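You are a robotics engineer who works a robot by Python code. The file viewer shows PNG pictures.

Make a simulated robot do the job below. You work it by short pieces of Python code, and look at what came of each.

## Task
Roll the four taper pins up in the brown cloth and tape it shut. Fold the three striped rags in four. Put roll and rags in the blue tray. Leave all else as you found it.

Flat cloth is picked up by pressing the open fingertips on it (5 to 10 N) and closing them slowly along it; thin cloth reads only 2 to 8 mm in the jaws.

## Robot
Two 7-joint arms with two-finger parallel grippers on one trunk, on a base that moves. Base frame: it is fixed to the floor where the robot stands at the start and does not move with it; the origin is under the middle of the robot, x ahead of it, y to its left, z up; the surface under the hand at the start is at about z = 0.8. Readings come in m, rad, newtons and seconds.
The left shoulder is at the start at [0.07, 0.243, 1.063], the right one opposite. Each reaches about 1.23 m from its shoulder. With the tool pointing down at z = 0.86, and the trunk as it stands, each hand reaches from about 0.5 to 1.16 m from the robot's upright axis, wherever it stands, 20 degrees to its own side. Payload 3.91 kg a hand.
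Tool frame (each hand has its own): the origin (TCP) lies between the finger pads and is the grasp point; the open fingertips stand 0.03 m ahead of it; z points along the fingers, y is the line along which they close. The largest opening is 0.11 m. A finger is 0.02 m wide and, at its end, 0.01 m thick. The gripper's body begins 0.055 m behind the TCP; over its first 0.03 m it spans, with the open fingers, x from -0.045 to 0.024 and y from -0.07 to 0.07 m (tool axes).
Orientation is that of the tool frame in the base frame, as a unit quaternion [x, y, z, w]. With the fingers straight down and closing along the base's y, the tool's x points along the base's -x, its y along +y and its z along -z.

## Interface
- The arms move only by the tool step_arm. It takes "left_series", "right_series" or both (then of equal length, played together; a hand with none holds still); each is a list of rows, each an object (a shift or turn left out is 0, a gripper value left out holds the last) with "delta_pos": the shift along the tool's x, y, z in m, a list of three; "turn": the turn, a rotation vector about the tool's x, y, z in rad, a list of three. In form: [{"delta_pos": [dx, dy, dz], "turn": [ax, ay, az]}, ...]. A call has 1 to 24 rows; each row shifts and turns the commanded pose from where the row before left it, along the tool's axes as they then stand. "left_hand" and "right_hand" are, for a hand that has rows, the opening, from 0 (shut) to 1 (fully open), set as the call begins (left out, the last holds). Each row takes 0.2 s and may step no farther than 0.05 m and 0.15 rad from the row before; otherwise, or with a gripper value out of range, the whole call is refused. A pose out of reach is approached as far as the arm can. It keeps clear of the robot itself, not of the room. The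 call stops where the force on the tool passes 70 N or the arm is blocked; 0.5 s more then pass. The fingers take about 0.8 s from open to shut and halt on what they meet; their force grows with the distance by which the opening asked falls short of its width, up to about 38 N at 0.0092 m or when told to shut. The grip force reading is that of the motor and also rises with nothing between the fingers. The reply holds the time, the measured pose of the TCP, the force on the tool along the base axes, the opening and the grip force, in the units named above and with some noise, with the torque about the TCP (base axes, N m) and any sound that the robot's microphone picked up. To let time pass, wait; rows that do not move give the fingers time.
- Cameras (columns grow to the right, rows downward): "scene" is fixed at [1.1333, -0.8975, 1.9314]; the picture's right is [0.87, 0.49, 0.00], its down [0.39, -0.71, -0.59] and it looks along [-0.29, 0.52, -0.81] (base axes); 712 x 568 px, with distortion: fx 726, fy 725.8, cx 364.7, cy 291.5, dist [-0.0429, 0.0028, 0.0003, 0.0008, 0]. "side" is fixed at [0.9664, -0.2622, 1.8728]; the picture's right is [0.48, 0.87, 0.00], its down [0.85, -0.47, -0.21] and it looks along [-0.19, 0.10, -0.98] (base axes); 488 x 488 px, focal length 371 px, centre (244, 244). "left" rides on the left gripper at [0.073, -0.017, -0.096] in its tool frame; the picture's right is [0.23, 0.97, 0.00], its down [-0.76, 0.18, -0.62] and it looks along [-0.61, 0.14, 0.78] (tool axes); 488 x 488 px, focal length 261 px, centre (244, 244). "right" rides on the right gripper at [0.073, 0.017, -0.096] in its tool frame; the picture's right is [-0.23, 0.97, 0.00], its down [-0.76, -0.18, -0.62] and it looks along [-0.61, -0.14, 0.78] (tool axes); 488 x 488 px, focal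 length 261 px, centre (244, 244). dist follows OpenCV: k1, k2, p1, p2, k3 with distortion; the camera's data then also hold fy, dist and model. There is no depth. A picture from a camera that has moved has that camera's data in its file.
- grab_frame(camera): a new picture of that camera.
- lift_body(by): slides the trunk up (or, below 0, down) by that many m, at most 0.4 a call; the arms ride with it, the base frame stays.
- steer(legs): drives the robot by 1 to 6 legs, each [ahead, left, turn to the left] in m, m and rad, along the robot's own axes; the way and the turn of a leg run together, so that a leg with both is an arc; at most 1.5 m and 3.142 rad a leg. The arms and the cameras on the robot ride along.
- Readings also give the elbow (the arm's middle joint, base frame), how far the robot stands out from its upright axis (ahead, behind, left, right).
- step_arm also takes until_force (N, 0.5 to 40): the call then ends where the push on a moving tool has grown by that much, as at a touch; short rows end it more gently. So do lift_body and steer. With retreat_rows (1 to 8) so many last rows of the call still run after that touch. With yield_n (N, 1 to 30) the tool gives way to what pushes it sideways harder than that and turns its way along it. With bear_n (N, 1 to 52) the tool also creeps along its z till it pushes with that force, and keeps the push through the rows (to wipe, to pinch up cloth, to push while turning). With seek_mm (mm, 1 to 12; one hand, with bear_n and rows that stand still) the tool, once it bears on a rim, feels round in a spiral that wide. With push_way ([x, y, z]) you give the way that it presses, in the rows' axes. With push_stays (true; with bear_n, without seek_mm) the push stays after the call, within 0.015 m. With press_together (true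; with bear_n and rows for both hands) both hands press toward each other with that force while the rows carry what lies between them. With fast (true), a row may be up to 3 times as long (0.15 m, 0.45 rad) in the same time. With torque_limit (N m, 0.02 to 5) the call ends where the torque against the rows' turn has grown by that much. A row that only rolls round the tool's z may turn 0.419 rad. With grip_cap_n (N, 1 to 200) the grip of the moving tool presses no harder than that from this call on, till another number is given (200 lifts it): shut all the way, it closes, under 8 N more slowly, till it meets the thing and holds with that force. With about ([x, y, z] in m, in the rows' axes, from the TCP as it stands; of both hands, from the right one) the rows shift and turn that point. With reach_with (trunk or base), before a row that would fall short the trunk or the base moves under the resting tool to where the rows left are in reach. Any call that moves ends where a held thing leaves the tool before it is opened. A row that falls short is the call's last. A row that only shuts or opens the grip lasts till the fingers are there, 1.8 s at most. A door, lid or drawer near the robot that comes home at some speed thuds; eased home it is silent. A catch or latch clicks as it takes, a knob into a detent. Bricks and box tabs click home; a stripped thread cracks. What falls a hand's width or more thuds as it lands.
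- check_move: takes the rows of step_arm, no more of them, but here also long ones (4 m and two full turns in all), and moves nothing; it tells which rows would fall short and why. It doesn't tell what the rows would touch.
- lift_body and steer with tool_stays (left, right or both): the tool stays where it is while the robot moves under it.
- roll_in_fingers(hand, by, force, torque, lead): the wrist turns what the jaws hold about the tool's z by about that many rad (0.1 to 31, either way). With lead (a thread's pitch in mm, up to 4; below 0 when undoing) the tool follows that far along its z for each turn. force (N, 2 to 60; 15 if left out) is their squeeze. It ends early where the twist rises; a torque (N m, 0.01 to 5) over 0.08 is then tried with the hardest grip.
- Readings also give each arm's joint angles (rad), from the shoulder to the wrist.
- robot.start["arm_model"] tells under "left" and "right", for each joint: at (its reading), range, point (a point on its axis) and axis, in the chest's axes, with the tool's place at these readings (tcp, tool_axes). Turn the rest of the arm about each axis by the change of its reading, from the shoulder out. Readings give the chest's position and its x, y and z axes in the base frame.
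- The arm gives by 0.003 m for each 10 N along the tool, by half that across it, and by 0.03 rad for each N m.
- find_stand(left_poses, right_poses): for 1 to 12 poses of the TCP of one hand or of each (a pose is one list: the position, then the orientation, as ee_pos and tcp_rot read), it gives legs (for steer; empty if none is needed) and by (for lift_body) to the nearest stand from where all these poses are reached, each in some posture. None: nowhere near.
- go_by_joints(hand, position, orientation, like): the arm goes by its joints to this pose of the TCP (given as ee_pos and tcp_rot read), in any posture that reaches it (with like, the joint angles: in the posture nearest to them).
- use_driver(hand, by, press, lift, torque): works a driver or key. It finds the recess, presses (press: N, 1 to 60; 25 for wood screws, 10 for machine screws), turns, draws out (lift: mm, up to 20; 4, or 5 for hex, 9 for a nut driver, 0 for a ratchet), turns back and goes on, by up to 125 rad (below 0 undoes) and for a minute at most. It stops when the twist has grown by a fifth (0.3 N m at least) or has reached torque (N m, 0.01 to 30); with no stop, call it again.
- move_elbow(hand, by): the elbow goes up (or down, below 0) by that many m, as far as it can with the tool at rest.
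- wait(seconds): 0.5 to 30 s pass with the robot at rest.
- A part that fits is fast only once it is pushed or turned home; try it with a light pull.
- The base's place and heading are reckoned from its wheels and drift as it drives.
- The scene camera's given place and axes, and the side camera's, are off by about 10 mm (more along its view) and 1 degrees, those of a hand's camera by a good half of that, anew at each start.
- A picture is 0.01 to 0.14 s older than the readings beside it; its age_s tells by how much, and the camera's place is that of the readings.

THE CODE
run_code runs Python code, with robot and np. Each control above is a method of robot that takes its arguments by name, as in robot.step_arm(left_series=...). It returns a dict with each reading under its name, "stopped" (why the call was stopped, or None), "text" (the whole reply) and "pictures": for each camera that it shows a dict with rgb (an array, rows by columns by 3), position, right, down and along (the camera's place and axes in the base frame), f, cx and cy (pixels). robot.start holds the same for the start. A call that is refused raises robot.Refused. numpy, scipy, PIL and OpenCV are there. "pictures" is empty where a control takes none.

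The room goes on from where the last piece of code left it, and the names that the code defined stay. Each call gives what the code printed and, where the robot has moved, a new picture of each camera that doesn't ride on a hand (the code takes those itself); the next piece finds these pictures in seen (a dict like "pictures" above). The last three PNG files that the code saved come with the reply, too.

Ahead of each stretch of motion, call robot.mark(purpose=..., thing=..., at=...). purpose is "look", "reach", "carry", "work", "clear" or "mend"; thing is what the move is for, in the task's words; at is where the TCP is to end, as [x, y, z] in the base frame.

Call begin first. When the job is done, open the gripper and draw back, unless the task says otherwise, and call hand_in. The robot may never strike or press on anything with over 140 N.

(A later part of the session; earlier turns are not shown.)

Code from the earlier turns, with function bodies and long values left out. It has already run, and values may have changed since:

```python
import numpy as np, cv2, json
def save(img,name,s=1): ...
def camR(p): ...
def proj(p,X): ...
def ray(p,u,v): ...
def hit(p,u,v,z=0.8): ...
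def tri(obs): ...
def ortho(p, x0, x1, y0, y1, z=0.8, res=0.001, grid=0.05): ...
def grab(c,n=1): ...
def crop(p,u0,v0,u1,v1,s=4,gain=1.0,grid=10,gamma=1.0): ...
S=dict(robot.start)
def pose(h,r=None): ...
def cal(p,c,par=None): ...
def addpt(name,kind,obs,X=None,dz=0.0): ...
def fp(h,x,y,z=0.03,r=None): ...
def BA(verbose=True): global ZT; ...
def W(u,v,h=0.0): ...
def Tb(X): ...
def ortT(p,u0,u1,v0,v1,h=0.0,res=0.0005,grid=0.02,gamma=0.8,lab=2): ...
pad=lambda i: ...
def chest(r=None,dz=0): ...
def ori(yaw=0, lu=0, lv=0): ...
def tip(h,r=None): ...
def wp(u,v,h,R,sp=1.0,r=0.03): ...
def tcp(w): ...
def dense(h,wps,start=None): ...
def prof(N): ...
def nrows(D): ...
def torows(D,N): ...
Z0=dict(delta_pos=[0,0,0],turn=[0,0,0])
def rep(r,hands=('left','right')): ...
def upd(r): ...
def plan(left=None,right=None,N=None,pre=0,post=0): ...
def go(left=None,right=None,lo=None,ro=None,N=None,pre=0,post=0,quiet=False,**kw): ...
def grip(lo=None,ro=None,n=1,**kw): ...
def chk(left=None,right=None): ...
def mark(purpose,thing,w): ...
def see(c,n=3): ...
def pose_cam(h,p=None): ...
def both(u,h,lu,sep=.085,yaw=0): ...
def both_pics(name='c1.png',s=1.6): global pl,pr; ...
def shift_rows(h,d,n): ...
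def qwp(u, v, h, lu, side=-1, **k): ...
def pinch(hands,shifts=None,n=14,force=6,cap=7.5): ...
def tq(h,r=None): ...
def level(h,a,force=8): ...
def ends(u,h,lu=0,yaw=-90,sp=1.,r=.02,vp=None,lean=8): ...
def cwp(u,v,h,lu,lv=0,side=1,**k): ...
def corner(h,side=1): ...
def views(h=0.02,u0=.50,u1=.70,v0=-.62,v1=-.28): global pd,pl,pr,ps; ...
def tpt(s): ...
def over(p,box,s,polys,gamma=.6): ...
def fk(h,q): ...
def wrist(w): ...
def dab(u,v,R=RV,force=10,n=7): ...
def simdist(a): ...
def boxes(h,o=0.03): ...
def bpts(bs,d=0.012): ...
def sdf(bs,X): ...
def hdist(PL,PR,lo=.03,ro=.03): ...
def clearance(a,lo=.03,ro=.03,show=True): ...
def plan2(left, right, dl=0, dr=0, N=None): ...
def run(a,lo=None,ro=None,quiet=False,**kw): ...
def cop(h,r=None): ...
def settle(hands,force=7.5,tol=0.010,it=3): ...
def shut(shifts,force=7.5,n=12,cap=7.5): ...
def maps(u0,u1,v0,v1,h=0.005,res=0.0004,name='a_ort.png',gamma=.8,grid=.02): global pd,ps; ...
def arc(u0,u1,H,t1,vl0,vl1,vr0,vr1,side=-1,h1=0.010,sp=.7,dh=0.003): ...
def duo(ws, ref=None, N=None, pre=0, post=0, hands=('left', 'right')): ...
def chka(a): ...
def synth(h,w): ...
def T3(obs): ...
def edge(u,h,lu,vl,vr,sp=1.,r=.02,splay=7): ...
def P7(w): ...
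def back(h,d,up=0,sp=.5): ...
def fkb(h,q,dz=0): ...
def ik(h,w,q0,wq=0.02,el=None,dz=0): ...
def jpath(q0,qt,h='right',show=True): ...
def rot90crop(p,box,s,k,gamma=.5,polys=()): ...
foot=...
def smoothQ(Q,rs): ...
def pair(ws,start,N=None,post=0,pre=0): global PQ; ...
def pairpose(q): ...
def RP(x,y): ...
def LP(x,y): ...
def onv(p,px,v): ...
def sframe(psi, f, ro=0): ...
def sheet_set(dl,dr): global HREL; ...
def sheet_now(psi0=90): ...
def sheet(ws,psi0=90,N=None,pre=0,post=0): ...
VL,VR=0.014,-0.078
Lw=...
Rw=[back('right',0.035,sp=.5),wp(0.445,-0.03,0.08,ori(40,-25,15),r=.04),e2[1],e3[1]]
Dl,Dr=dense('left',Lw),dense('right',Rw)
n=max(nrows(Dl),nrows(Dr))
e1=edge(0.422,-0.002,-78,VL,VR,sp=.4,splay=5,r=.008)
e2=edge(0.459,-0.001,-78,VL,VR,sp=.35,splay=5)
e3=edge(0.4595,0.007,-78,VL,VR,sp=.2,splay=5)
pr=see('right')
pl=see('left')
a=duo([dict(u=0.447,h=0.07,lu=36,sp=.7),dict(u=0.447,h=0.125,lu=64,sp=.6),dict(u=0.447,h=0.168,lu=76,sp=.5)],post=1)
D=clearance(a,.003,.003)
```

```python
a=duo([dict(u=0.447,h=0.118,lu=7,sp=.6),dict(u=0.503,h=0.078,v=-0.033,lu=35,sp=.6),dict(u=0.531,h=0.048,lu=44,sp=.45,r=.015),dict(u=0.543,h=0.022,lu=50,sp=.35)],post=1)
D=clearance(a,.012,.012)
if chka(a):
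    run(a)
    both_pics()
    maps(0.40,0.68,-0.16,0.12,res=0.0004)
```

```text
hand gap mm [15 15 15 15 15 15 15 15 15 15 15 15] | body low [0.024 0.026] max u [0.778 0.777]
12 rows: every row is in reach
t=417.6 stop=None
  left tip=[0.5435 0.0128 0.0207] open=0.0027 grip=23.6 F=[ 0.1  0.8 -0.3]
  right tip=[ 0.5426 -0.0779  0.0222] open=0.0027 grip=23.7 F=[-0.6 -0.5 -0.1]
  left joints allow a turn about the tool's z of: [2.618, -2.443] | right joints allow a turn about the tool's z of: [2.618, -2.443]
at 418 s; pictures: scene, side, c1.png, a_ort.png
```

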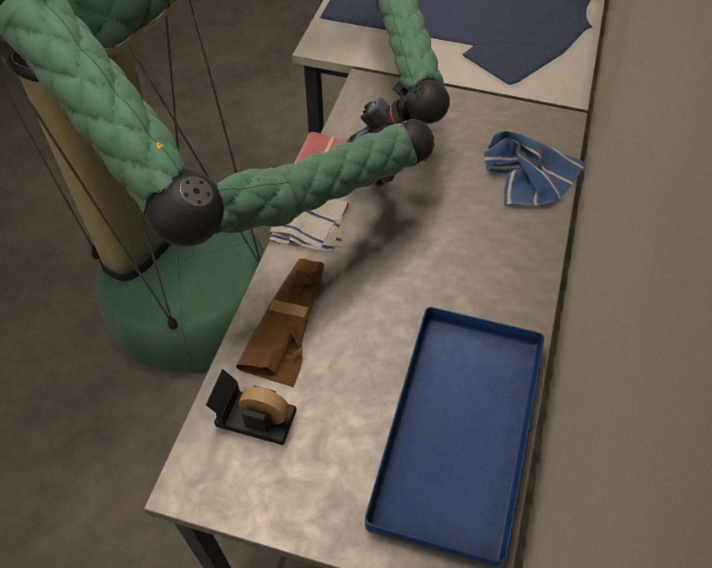

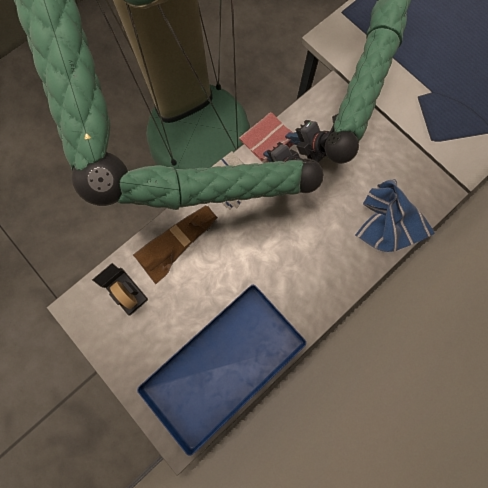

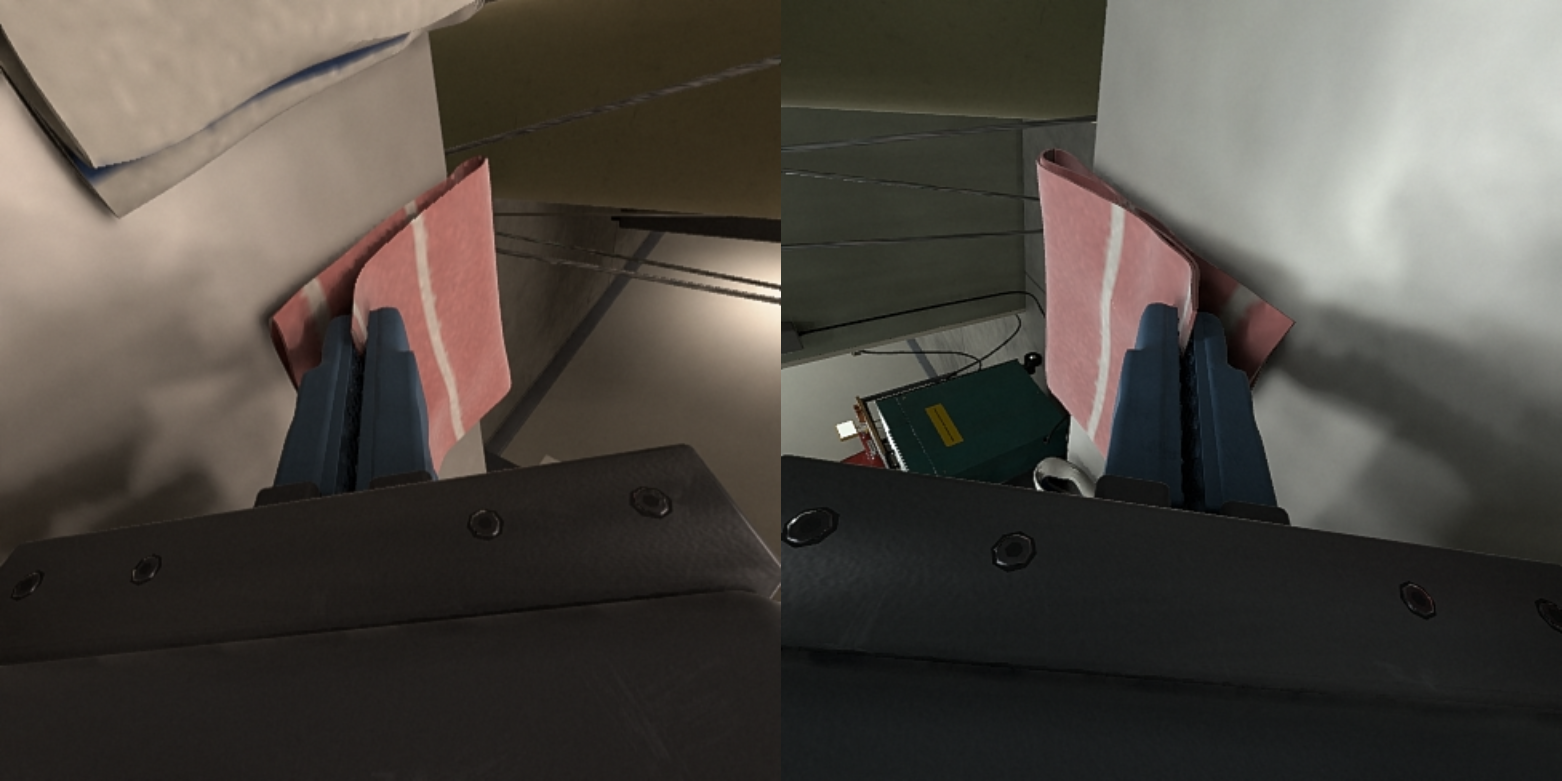

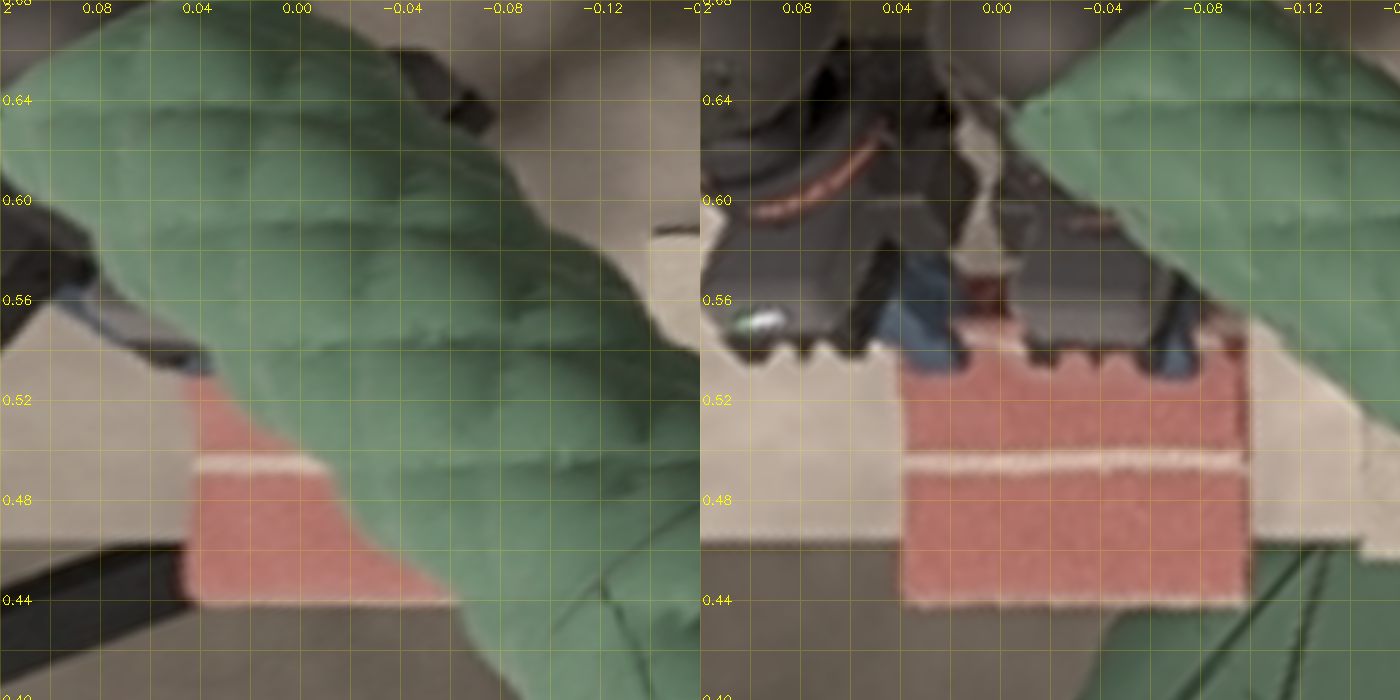

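```python
Lw=[back('left',0.035,sp=.5),wp(0.66,0.06,0.10,ori(-90,28,8),r=.05),wp(0.83,0.16,0.12,ori(-80,-5,8))]
Rw=[back('right',0.035,sp=.5),wp(0.68,-0.08,0.09,ori(92,28,-5),r=.05),wp(0.90,-0.045,0.07,ori(102,-3,0),r=.04),wp(0.935,-0.039,0.035,ori(105),sp=.7)]
a=plan(Lw,Rw,pre=3,post=1)
D=clearance(a,.012,.012)
ok=chka(a)
b=plan(None,Rw+[wp(0.937,-0.038,0.0,ori(105))]); chka(b)
```

```text
hand gap mm [ 16  16  16  18  22  30  45  56  63  73  86 100 112 128 135 135] | body low [0.024 0.026] max u [0.899 1.009]
16 rows: every row is in reach
12 rows: every row is in reach
at 418 s; pictures: scene, side
```

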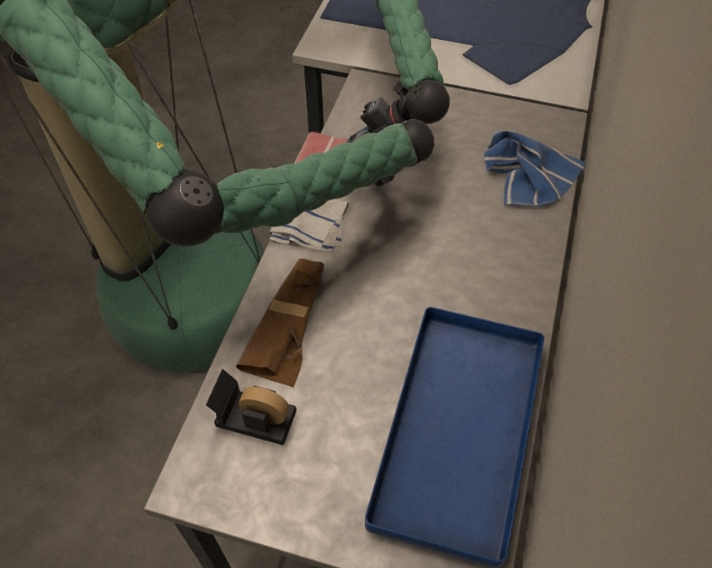

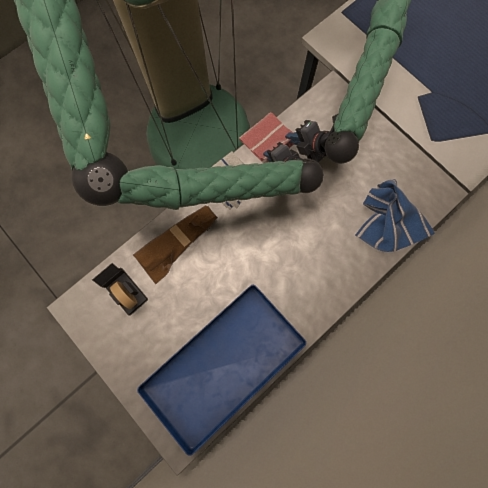

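```python
mark('reach','blue striped rag',wp(0.937,-0.038,0.005,ori(105)))
run(a,lo=.012,ro=.012)
both_pics()
maps(0.40,0.68,-0.32,0.12,res=0.0005)
save(np.hstack([ortT(pl,0.80,1.07,-0.08,0.19,h=0.004,res=0.00035,grid=.02,gamma=.6),ortT(pr,0.80,1.07,-0.12,0.15,h=0.004,res=0.00035,grid=.02,gamma=.6)]),'blue.png')
```

```text
t=421.5 stop=None
  left tip=[0.8302 0.1591 0.1206] open=0.0119 grip=0.1 F=[-0.3  0.7 -0.7]
  right tip=[ 0.9345 -0.0391  0.0336] open=0.0119 grip=0.1 F=[-1.  -0.3  0.3]
  left joints allow a turn about the tool's z of: [2.443, -4.014] | right joints allow a turn about the tool's z of: [4.189, -1.745]
at 422 s; pictures: scene, side, c1.png, a_ort.png, blue.png
```

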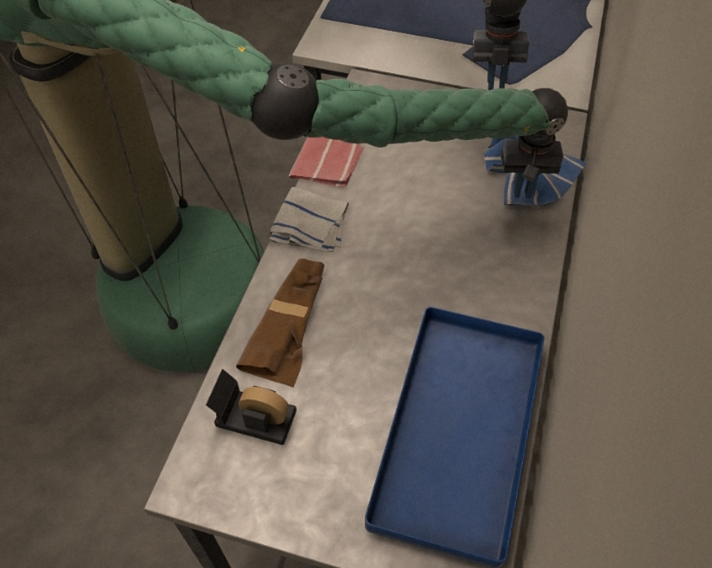

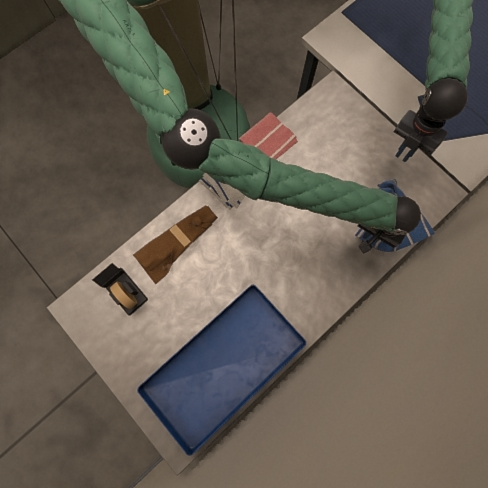

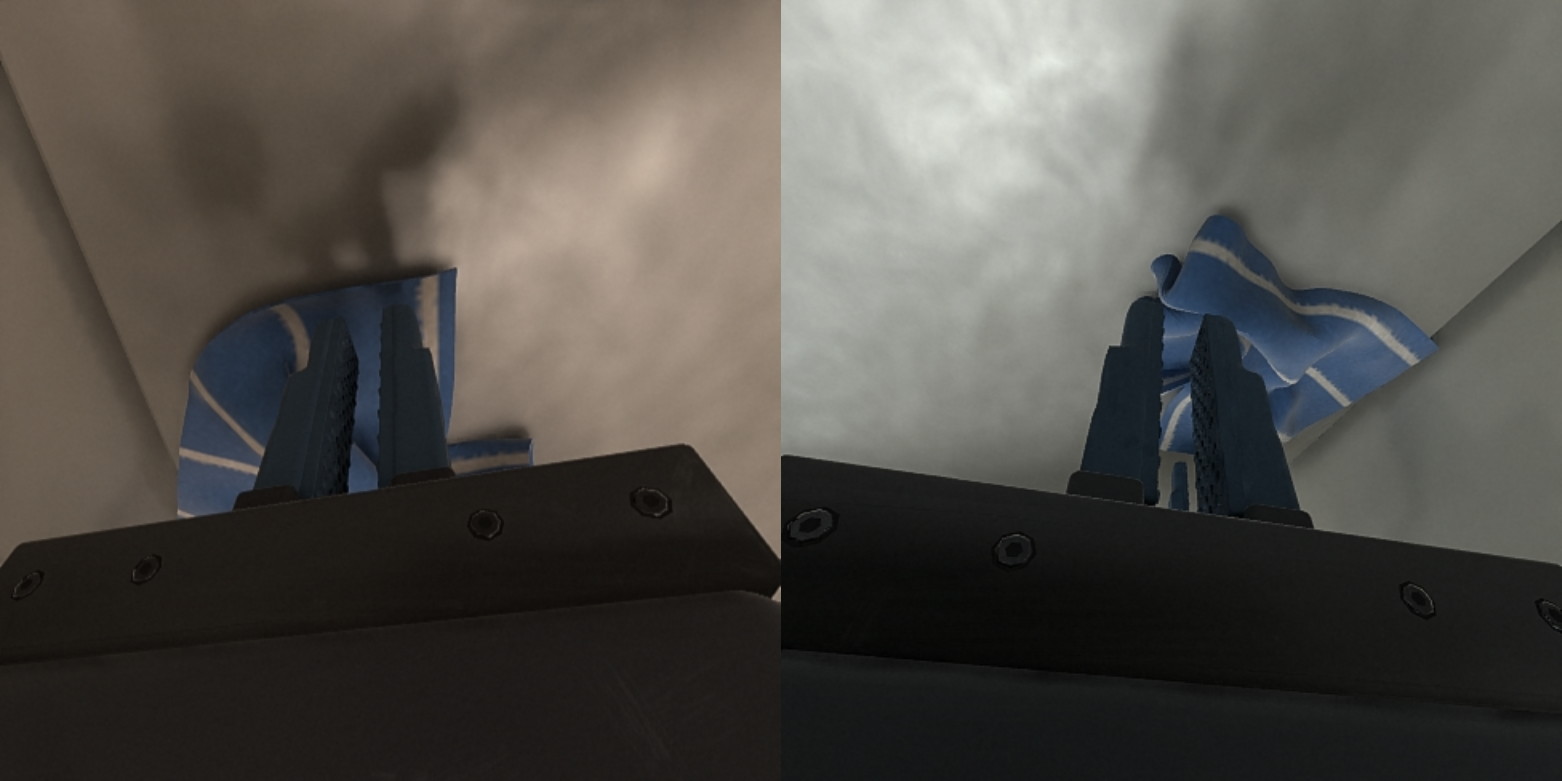

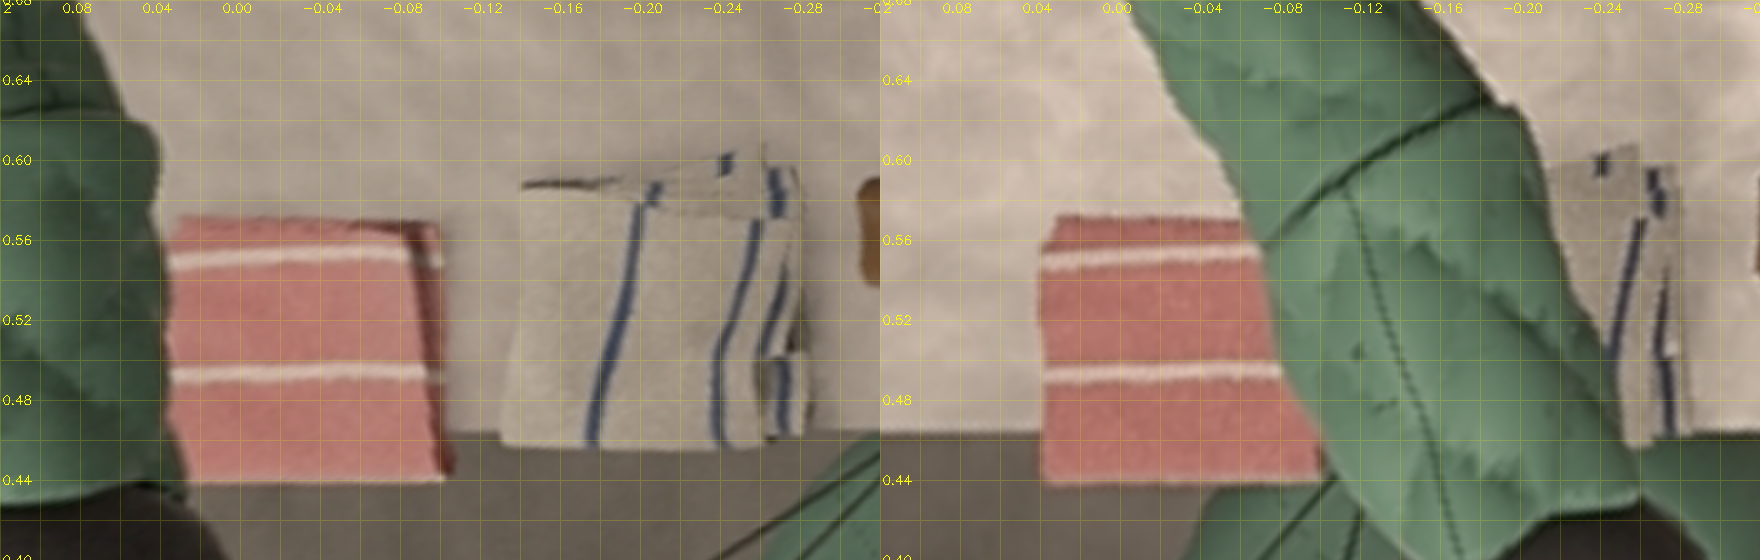

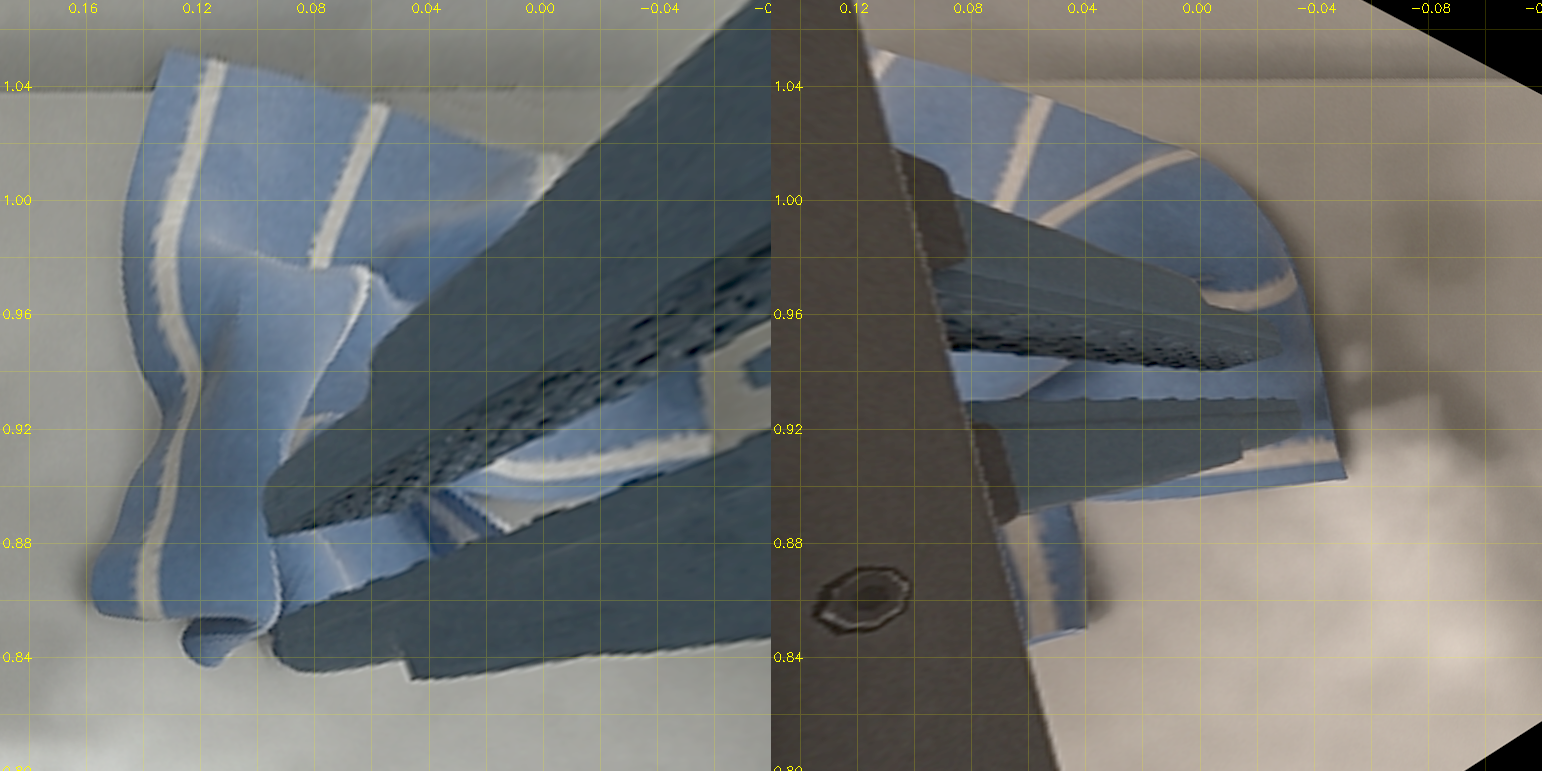

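```python
r=go(right=[wp(0.9352,-0.0378,0.008,ori(103),sp=.35)],ro=.036)
ok=settle(['right'])
if ok:
    r=shut({'right':[0,0,0]})
pr=see('right'); save(crop(pr,150,100,330,280,s=4,gamma=.6),'c1.png')
```

```text
t=422.6 stop=None
  right tip=[ 0.9358 -0.0365  0.0075] open=0.0359 grip=0.1 F=[-1.2 -0.4  0.4]
  right joints allow a turn about the tool's z of: [4.189, -1.745]
{'right': (np.float64(-0.0252), np.float64(-0.0074), np.float64(6.9), np.float64(0.0046))}
{'right': (np.float64(-0.0094), np.float64(-0.0079), np.float64(7.8), np.float64(0.0046))}
t=429.0 stop=None
  right tip=[ 0.9363 -0.0362  0.0047] open=0.0027 grip=8.6 F=[-1.2 -0.6  8. ]
  right joints allow a turn about the tool's z of: [4.189, -1.745]
at 429 s; pictures: scene, side, c1.png
```

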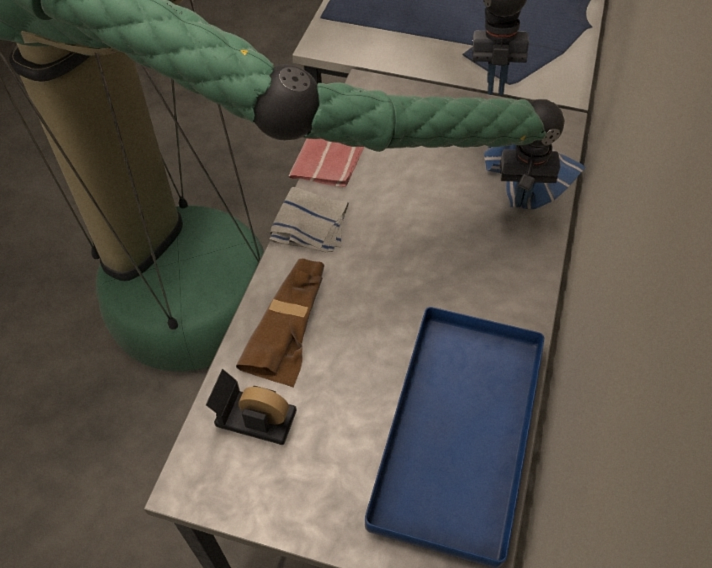

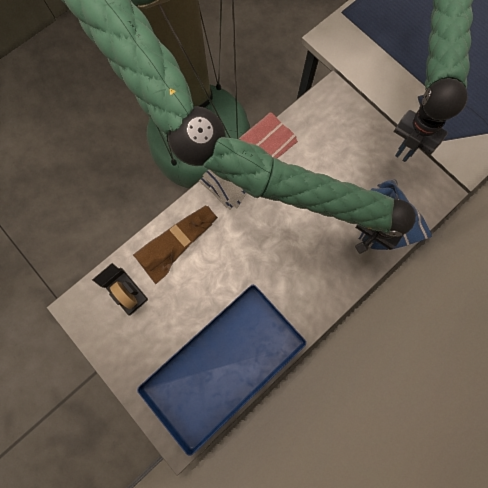

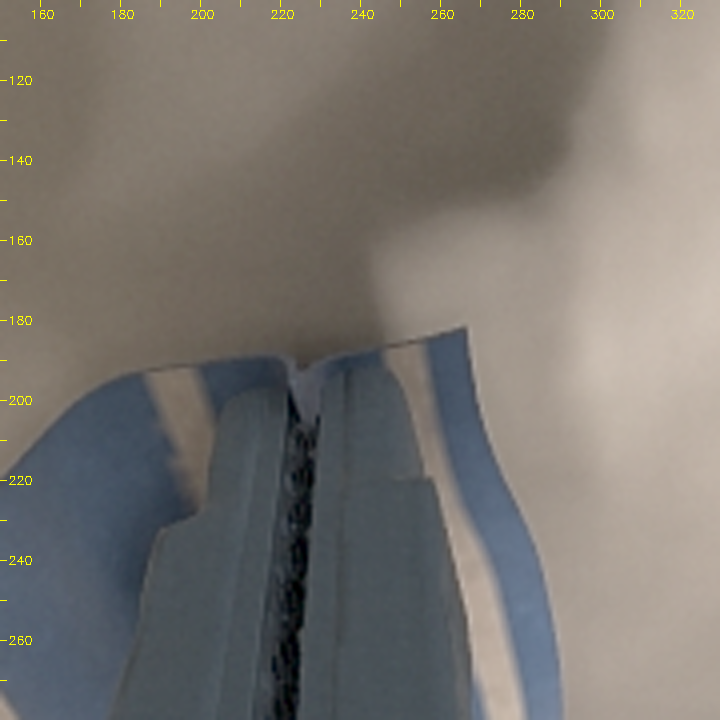

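```python
Rw=[wp(0.925,-0.06,0.018,ori(108),sp=.5,r=.02),wp(0.84,-0.125,0.018,ori(118),sp=.6,r=.05),wp(0.715,-0.14,0.016,ori(112),sp=.6)]
Lw=[wp(0.885,0.03,0.10,ori(-68,0,5),sp=.6)]
a=plan2(Lw,Rw,5,0)
D=clearance(a,.036,.003)
if D.min()>0.01 and chka(a):
    mark('carry','blue striped rag',Rw[-1])
    run(a,lo=.036,ro=0,grip_cap_n=25)
    both_pics()
    maps(0.66,1.08,-0.22,0.20,res=0.0006,gamma=.6)
```

```text
hand gap mm [139 150 158 168 177 170 149 123  98  81  83  90] | body low [0.18  0.094] max u [0.967 1.006]
12 rows: every row is in reach
t=431.9 stop=None
  left tip=[0.8849 0.03   0.0999] open=0.0359 grip=0.1 F=[-0.2  0.  -0.2]
  right tip=[ 0.7143 -0.1401  0.0138] open=0.0024 grip=21.7 F=[-1.1 -0.7  0.7]
  left joints allow a turn about the tool's z of: [2.793, -4.189] | right joints allow a turn about the tool's z of: [4.712, -2.094]
at 432 s; pictures: scene, side, c1.png, a_ort.png
```

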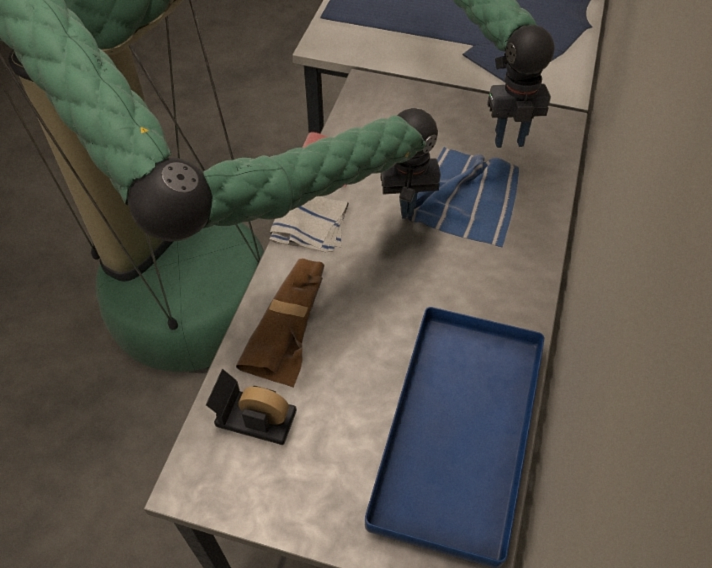

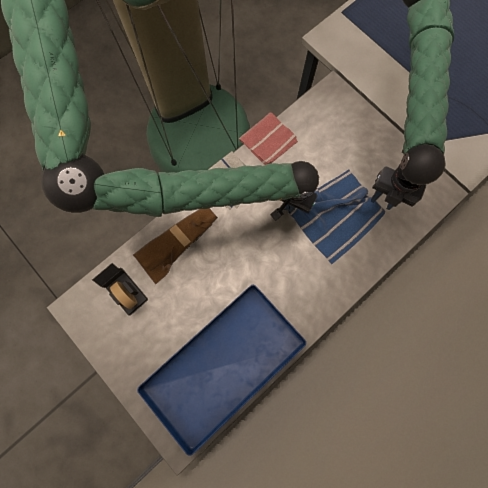

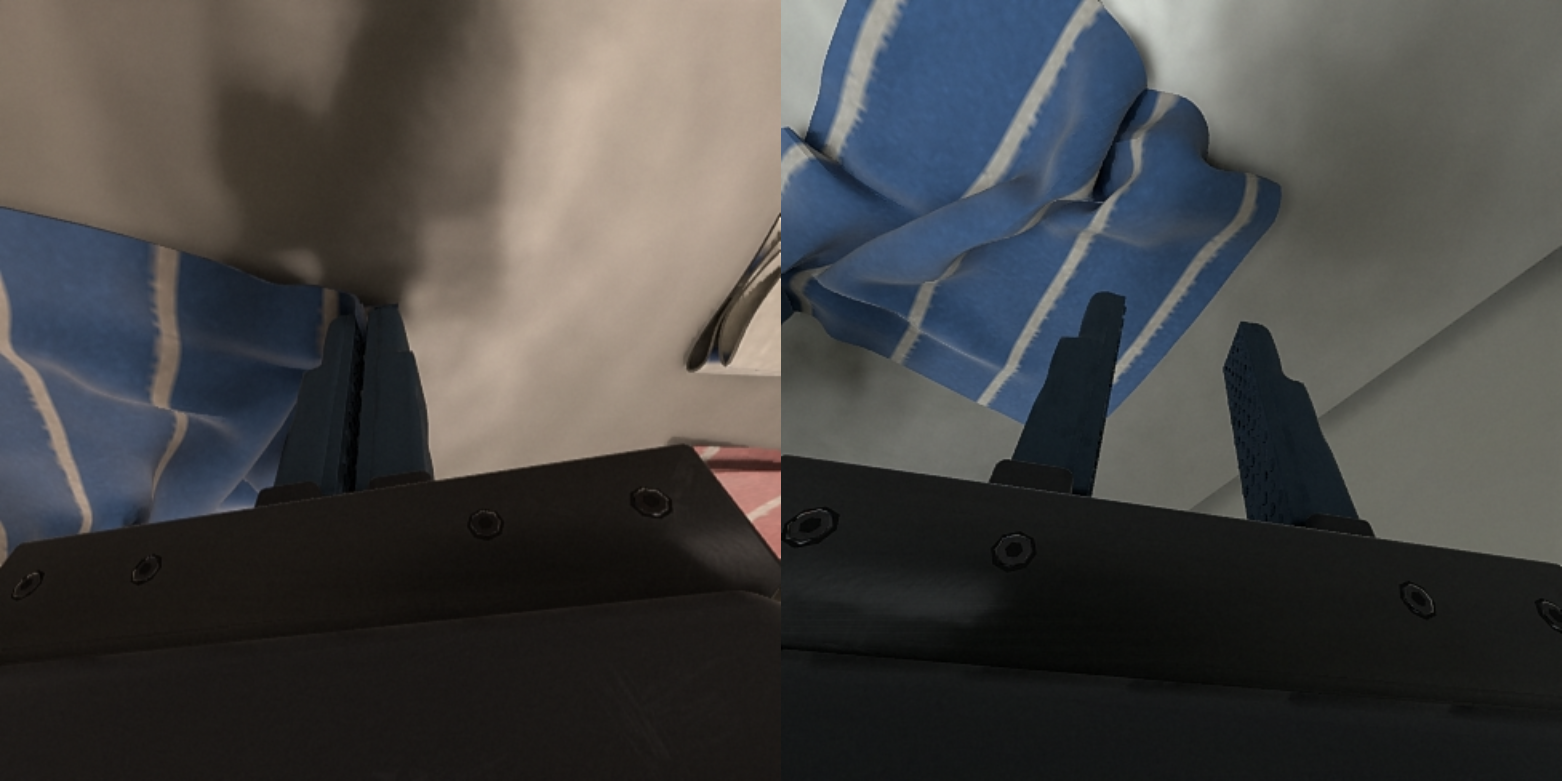

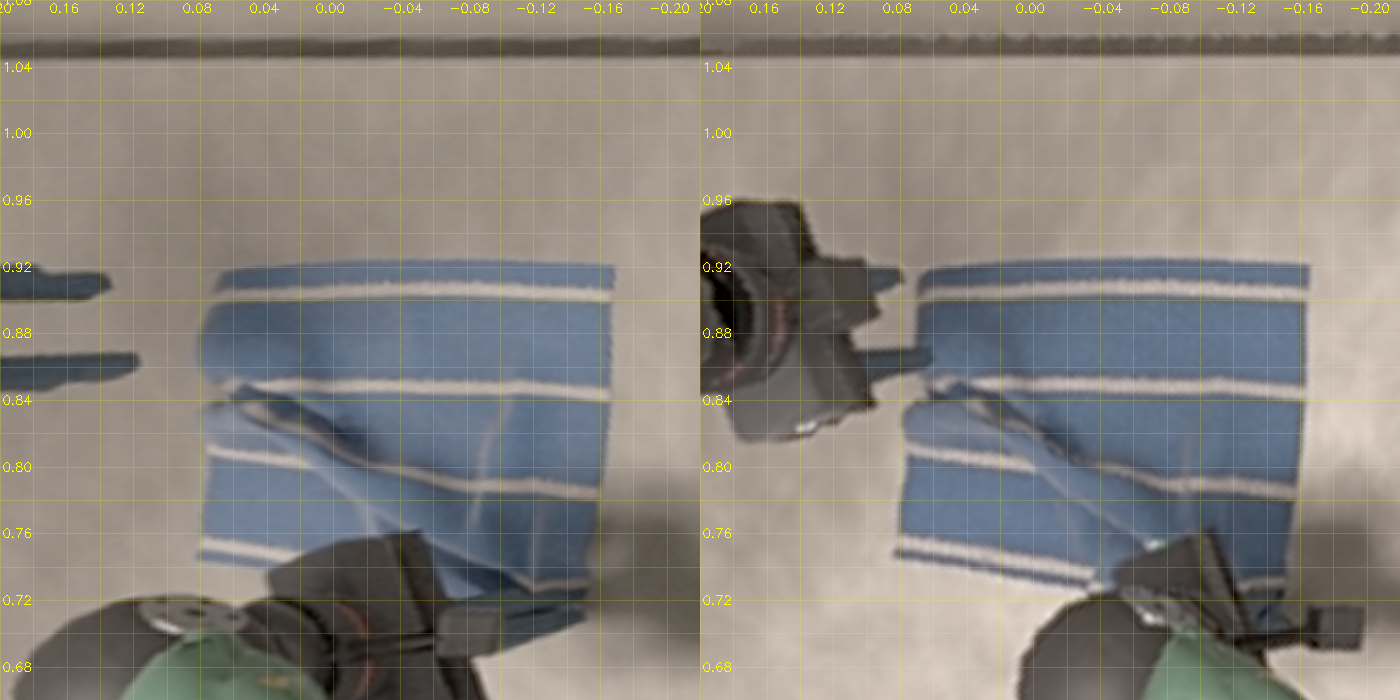

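```python
Lw=[wp(0.887,-0.13,0.05,ori(-88,0,0),r=.03),wp(0.8865,-0.1595,0.025,ori(-93),sp=.6)]
Rw=[wp(0.716,-0.141,0.016,ori(88,-8,0),sp=.6)]
a=plan(Lw,Rw)
D=clearance(a,.036,.003)
if D.min()>0.01 and chka(a):
    mark('reach','blue striped rag',wp(0.8865,-0.1595,0.005,ori(-93)))
    run(a)
    pl=see('left'); pr=see('right')
    save(np.hstack([over(pl,(140,70,360,290),4,foot('left',.036)),ortT(pl,0.80,0.976,-0.24,-0.064,h=0.004,res=0.0002,grid=.01,gamma=.6)]),'c2.png')
```

```text
hand gap mm [79 63 53 44 42 43 43] | body low [0.11 0.09] max u [0.966 0.789]
7 rows: every row is in reach
t=434.4 stop=None
  left tip=[ 0.8873 -0.1594  0.0246] open=0.0359 grip=0.1 F=[-0.4  0.9 -0.8]
  right tip=[ 0.7159 -0.1408  0.0154] open=0.0024 grip=21.8 F=[-0.9 -0.5  0.2]
  left joints allow a turn about the tool's z of: [2.443, -4.014] | right joints allow a turn about the tool's z of: [4.363, -2.793]
at 434 s; pictures: scene, side, c2.png
```

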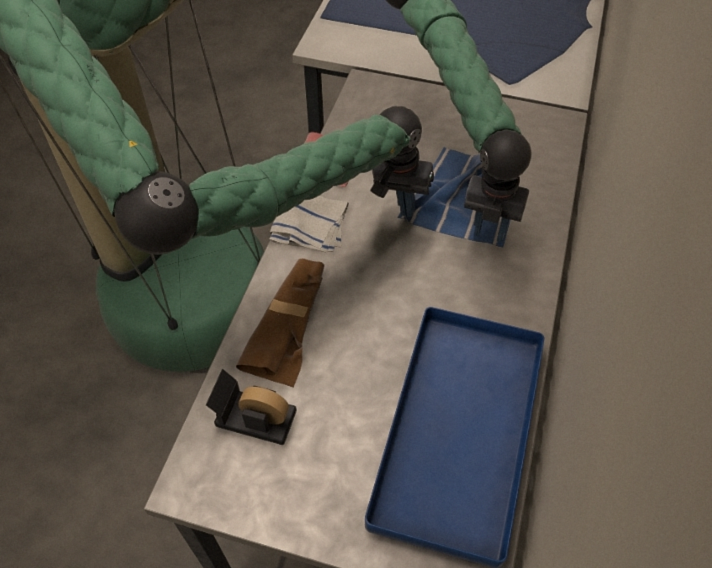

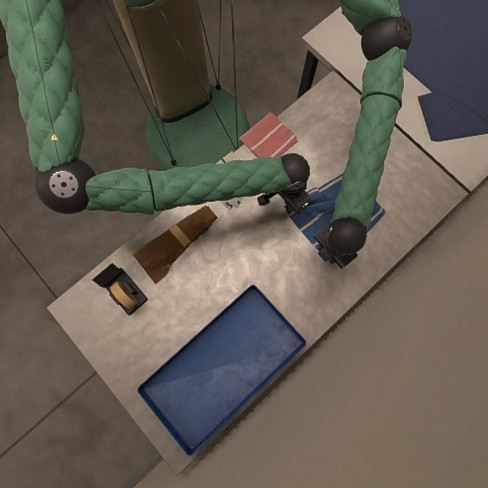

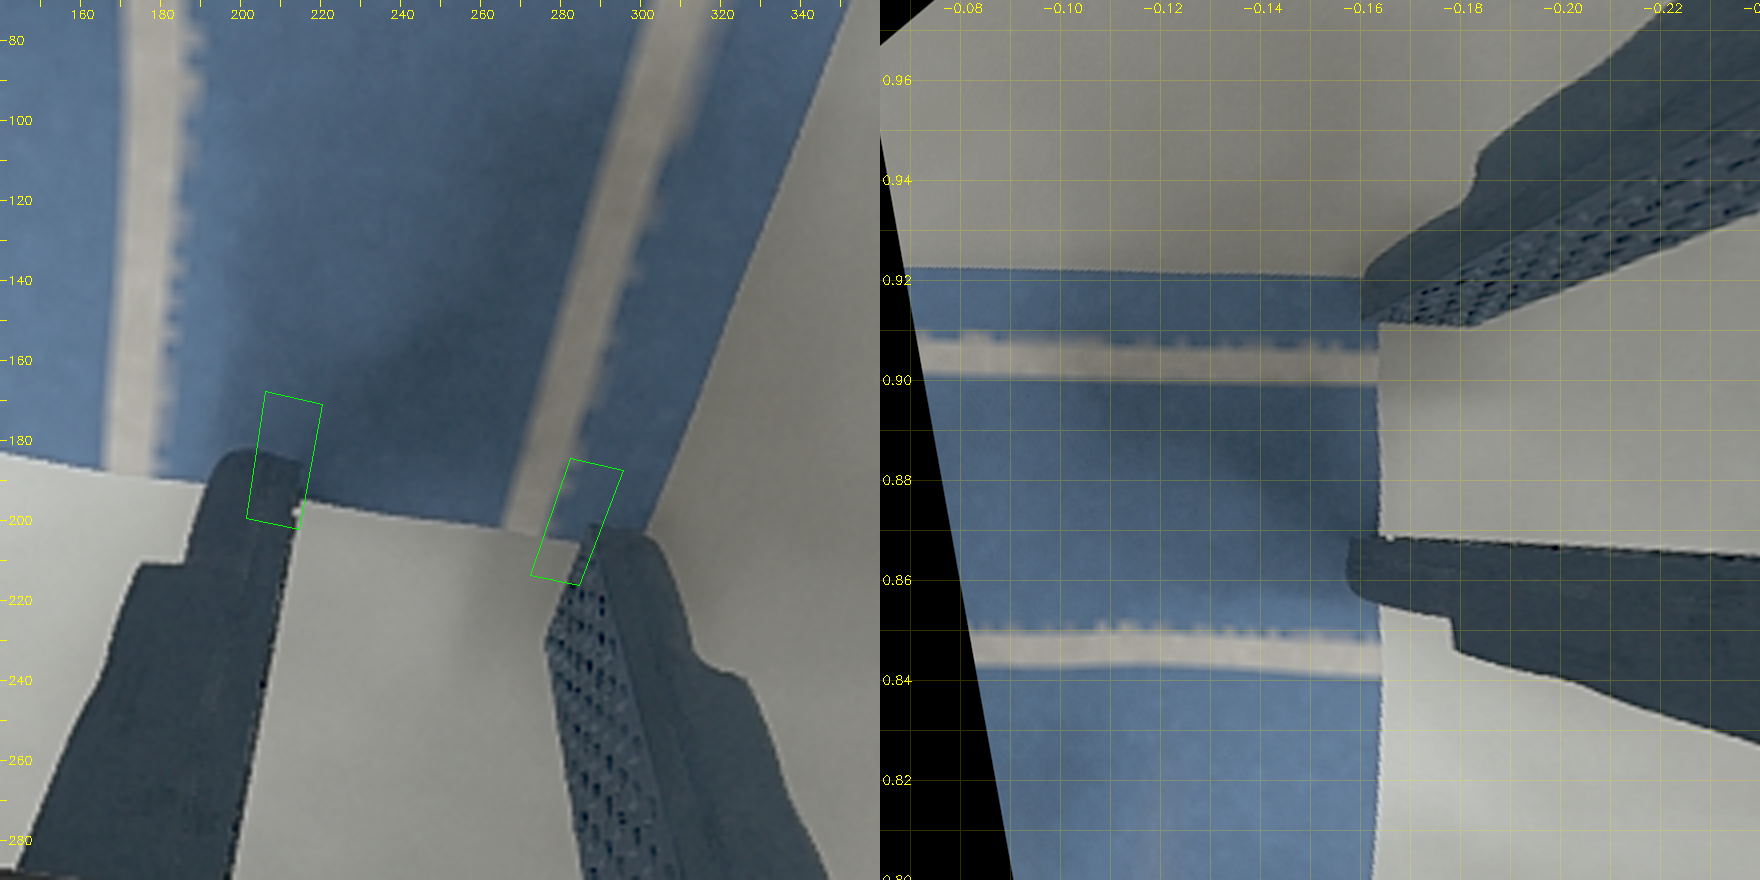

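```python
r=go(left=[wp(0.886,-0.158,0.008,ori(-90),sp=.35)],right=[wp(0.728,-0.143,0.018,ori(86,-9,0),sp=.3)])
ok=settle(['left'])
if ok:
    r=shut({'left':[-0.004,0,0]})
    rep(r)
both_pics()
```

```text
t=435.4 stop=None
  left tip=[ 0.8859 -0.1576  0.0081] open=0.0359 grip=0.2 F=[ 0.2  1.2 -0.3]
  right tip=[ 0.7283 -0.1434  0.0176] open=0.0024 grip=21.7 F=[-0.6 -0.4  0. ]
  left joints allow a turn about the tool's z of: [2.443, -4.014] | right joints allow a turn about the tool's z of: [4.189, -2.793]
{'left': (np.float64(0.0028), np.float64(-0.0112), np.float64(7.8), np.float64(0.0044))}
t=441.0 stop=None
  left tip=[ 0.8825 -0.158   0.0045] open=0.0027 grip=8.9 F=[1.1 0.9 6.7]
  left joints allow a turn about the tool's z of: [2.443, -4.014]
t=441.0 stop=None
  left tip=[ 0.8825 -0.158   0.0045] open=0.0027 grip=8.9 F=[1.1 0.9 6.7]
  right tip=[ 0.7279 -0.143   0.0183] open=0.0024 grip=21.6 F=[-0.7 -0.5  0.2]
  left joints allow a turn about the tool's z of: [2.443, -4.014]
at 441 s; pictures: scene, side, c1.png
```

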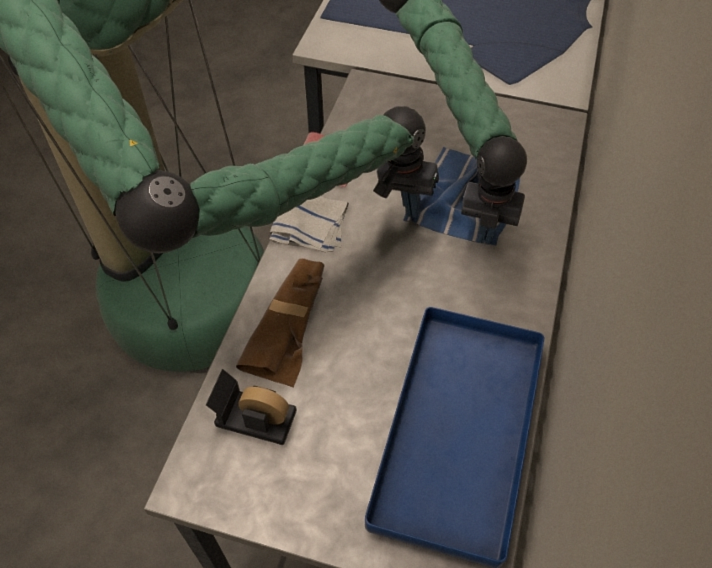

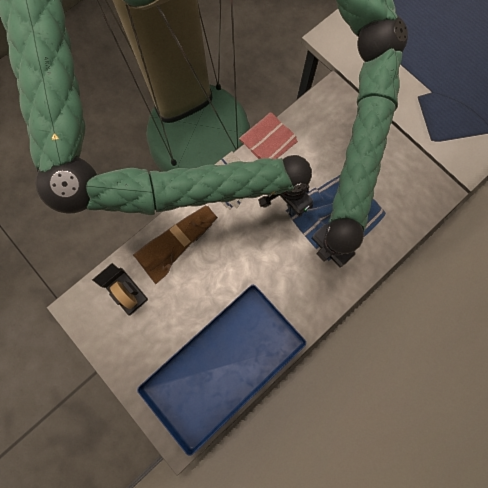

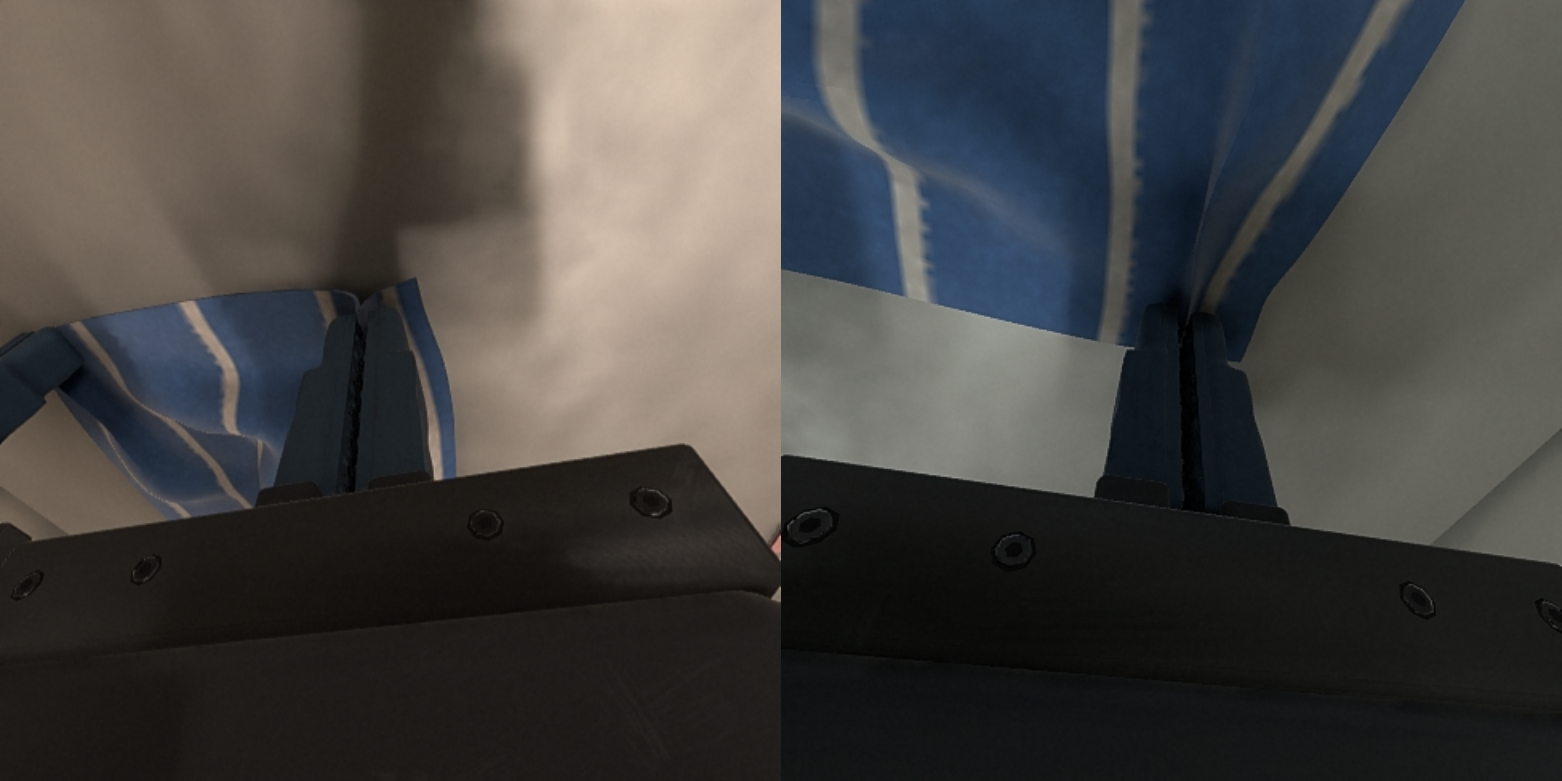

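```python
a=pair([dict(u=0.80,v=-0.14,h=0.05,psi=-4,sep=0.155,yl=-92,yr=88,s=6,g=0,f=5,sp=.6),
        dict(u=0.765,v=-0.03,h=0.20,psi=0,yl=-90,yr=90,f=20,sp=.85,r=.06),
        dict(u=0.68,v=0.045,h=0.30,f=25,sp=.8,r=.05),
        dict(u=0.57,v=0.04,h=0.295,sp=.6)],dict(yl=-90,yr=86,s=4.5,f=0,g=-4.5,dh=-0.0138),post=3)
Q1=dict(PQ)
a=pair([dict(u=0.80,v=-0.14,h=0.05,psi=-4,sep=0.155,yl=-92,yr=88,s=6,g=0,f=5,dh=0,sp=.6),
        dict(u=0.765,v=-0.03,h=0.20,psi=0,yl=-90,yr=90,f=20,sp=.85,r=.06),
        dict(u=0.68,v=0.045,h=0.30,f=25,sp=.8,r=.05),
        dict(u=0.57,v=0.04,h=0.295,sp=.6)],dict(yl=-90,yr=86,s=4.5,f=0,g=-4.5,dh=-0.0138),post=3)
D=clearance(a,.003,.003)
if D.min()>0.01 and chka(a):
    mark('carry','blue striped rag',W(0.65,0.05,0.32))
    run(a,lo=0,ro=0,grip_cap_n=25)
    Q0=dict(PQ)
    ps=see('scene'); pd=see('side'); both_pics()
    save(np.hstack([crop(ps,270,0,470,200,s=4,gamma=.55),crop(pd,220,20,380,180,s=5,gamma=.55)]),'b.png')
```

```text
hand gap mm [30 32 33 32 32 32 31 31 30 30 30 30 30 30 30 30 30 30 30] | body low [0.101 0.101] max u [0.959 0.786]
19 rows: every row is in reach
t=446.0 stop=None
  left tip=[0.6487 0.0408 0.2922] open=0.0024 grip=21.7 F=[-0.3  1.1 -0.9]
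  right tip=[0.4928 0.0414 0.2944] open=0.0024 grip=22.1 F=[-1.5 -0.6  0. ]
  left joints allow a turn about the tool's z of: [2.618, -3.316] | right joints allow a turn about the tool's z of: [2.793, -3.142]
at 447 s; pictures: scene, side, c1.png, b.png
```

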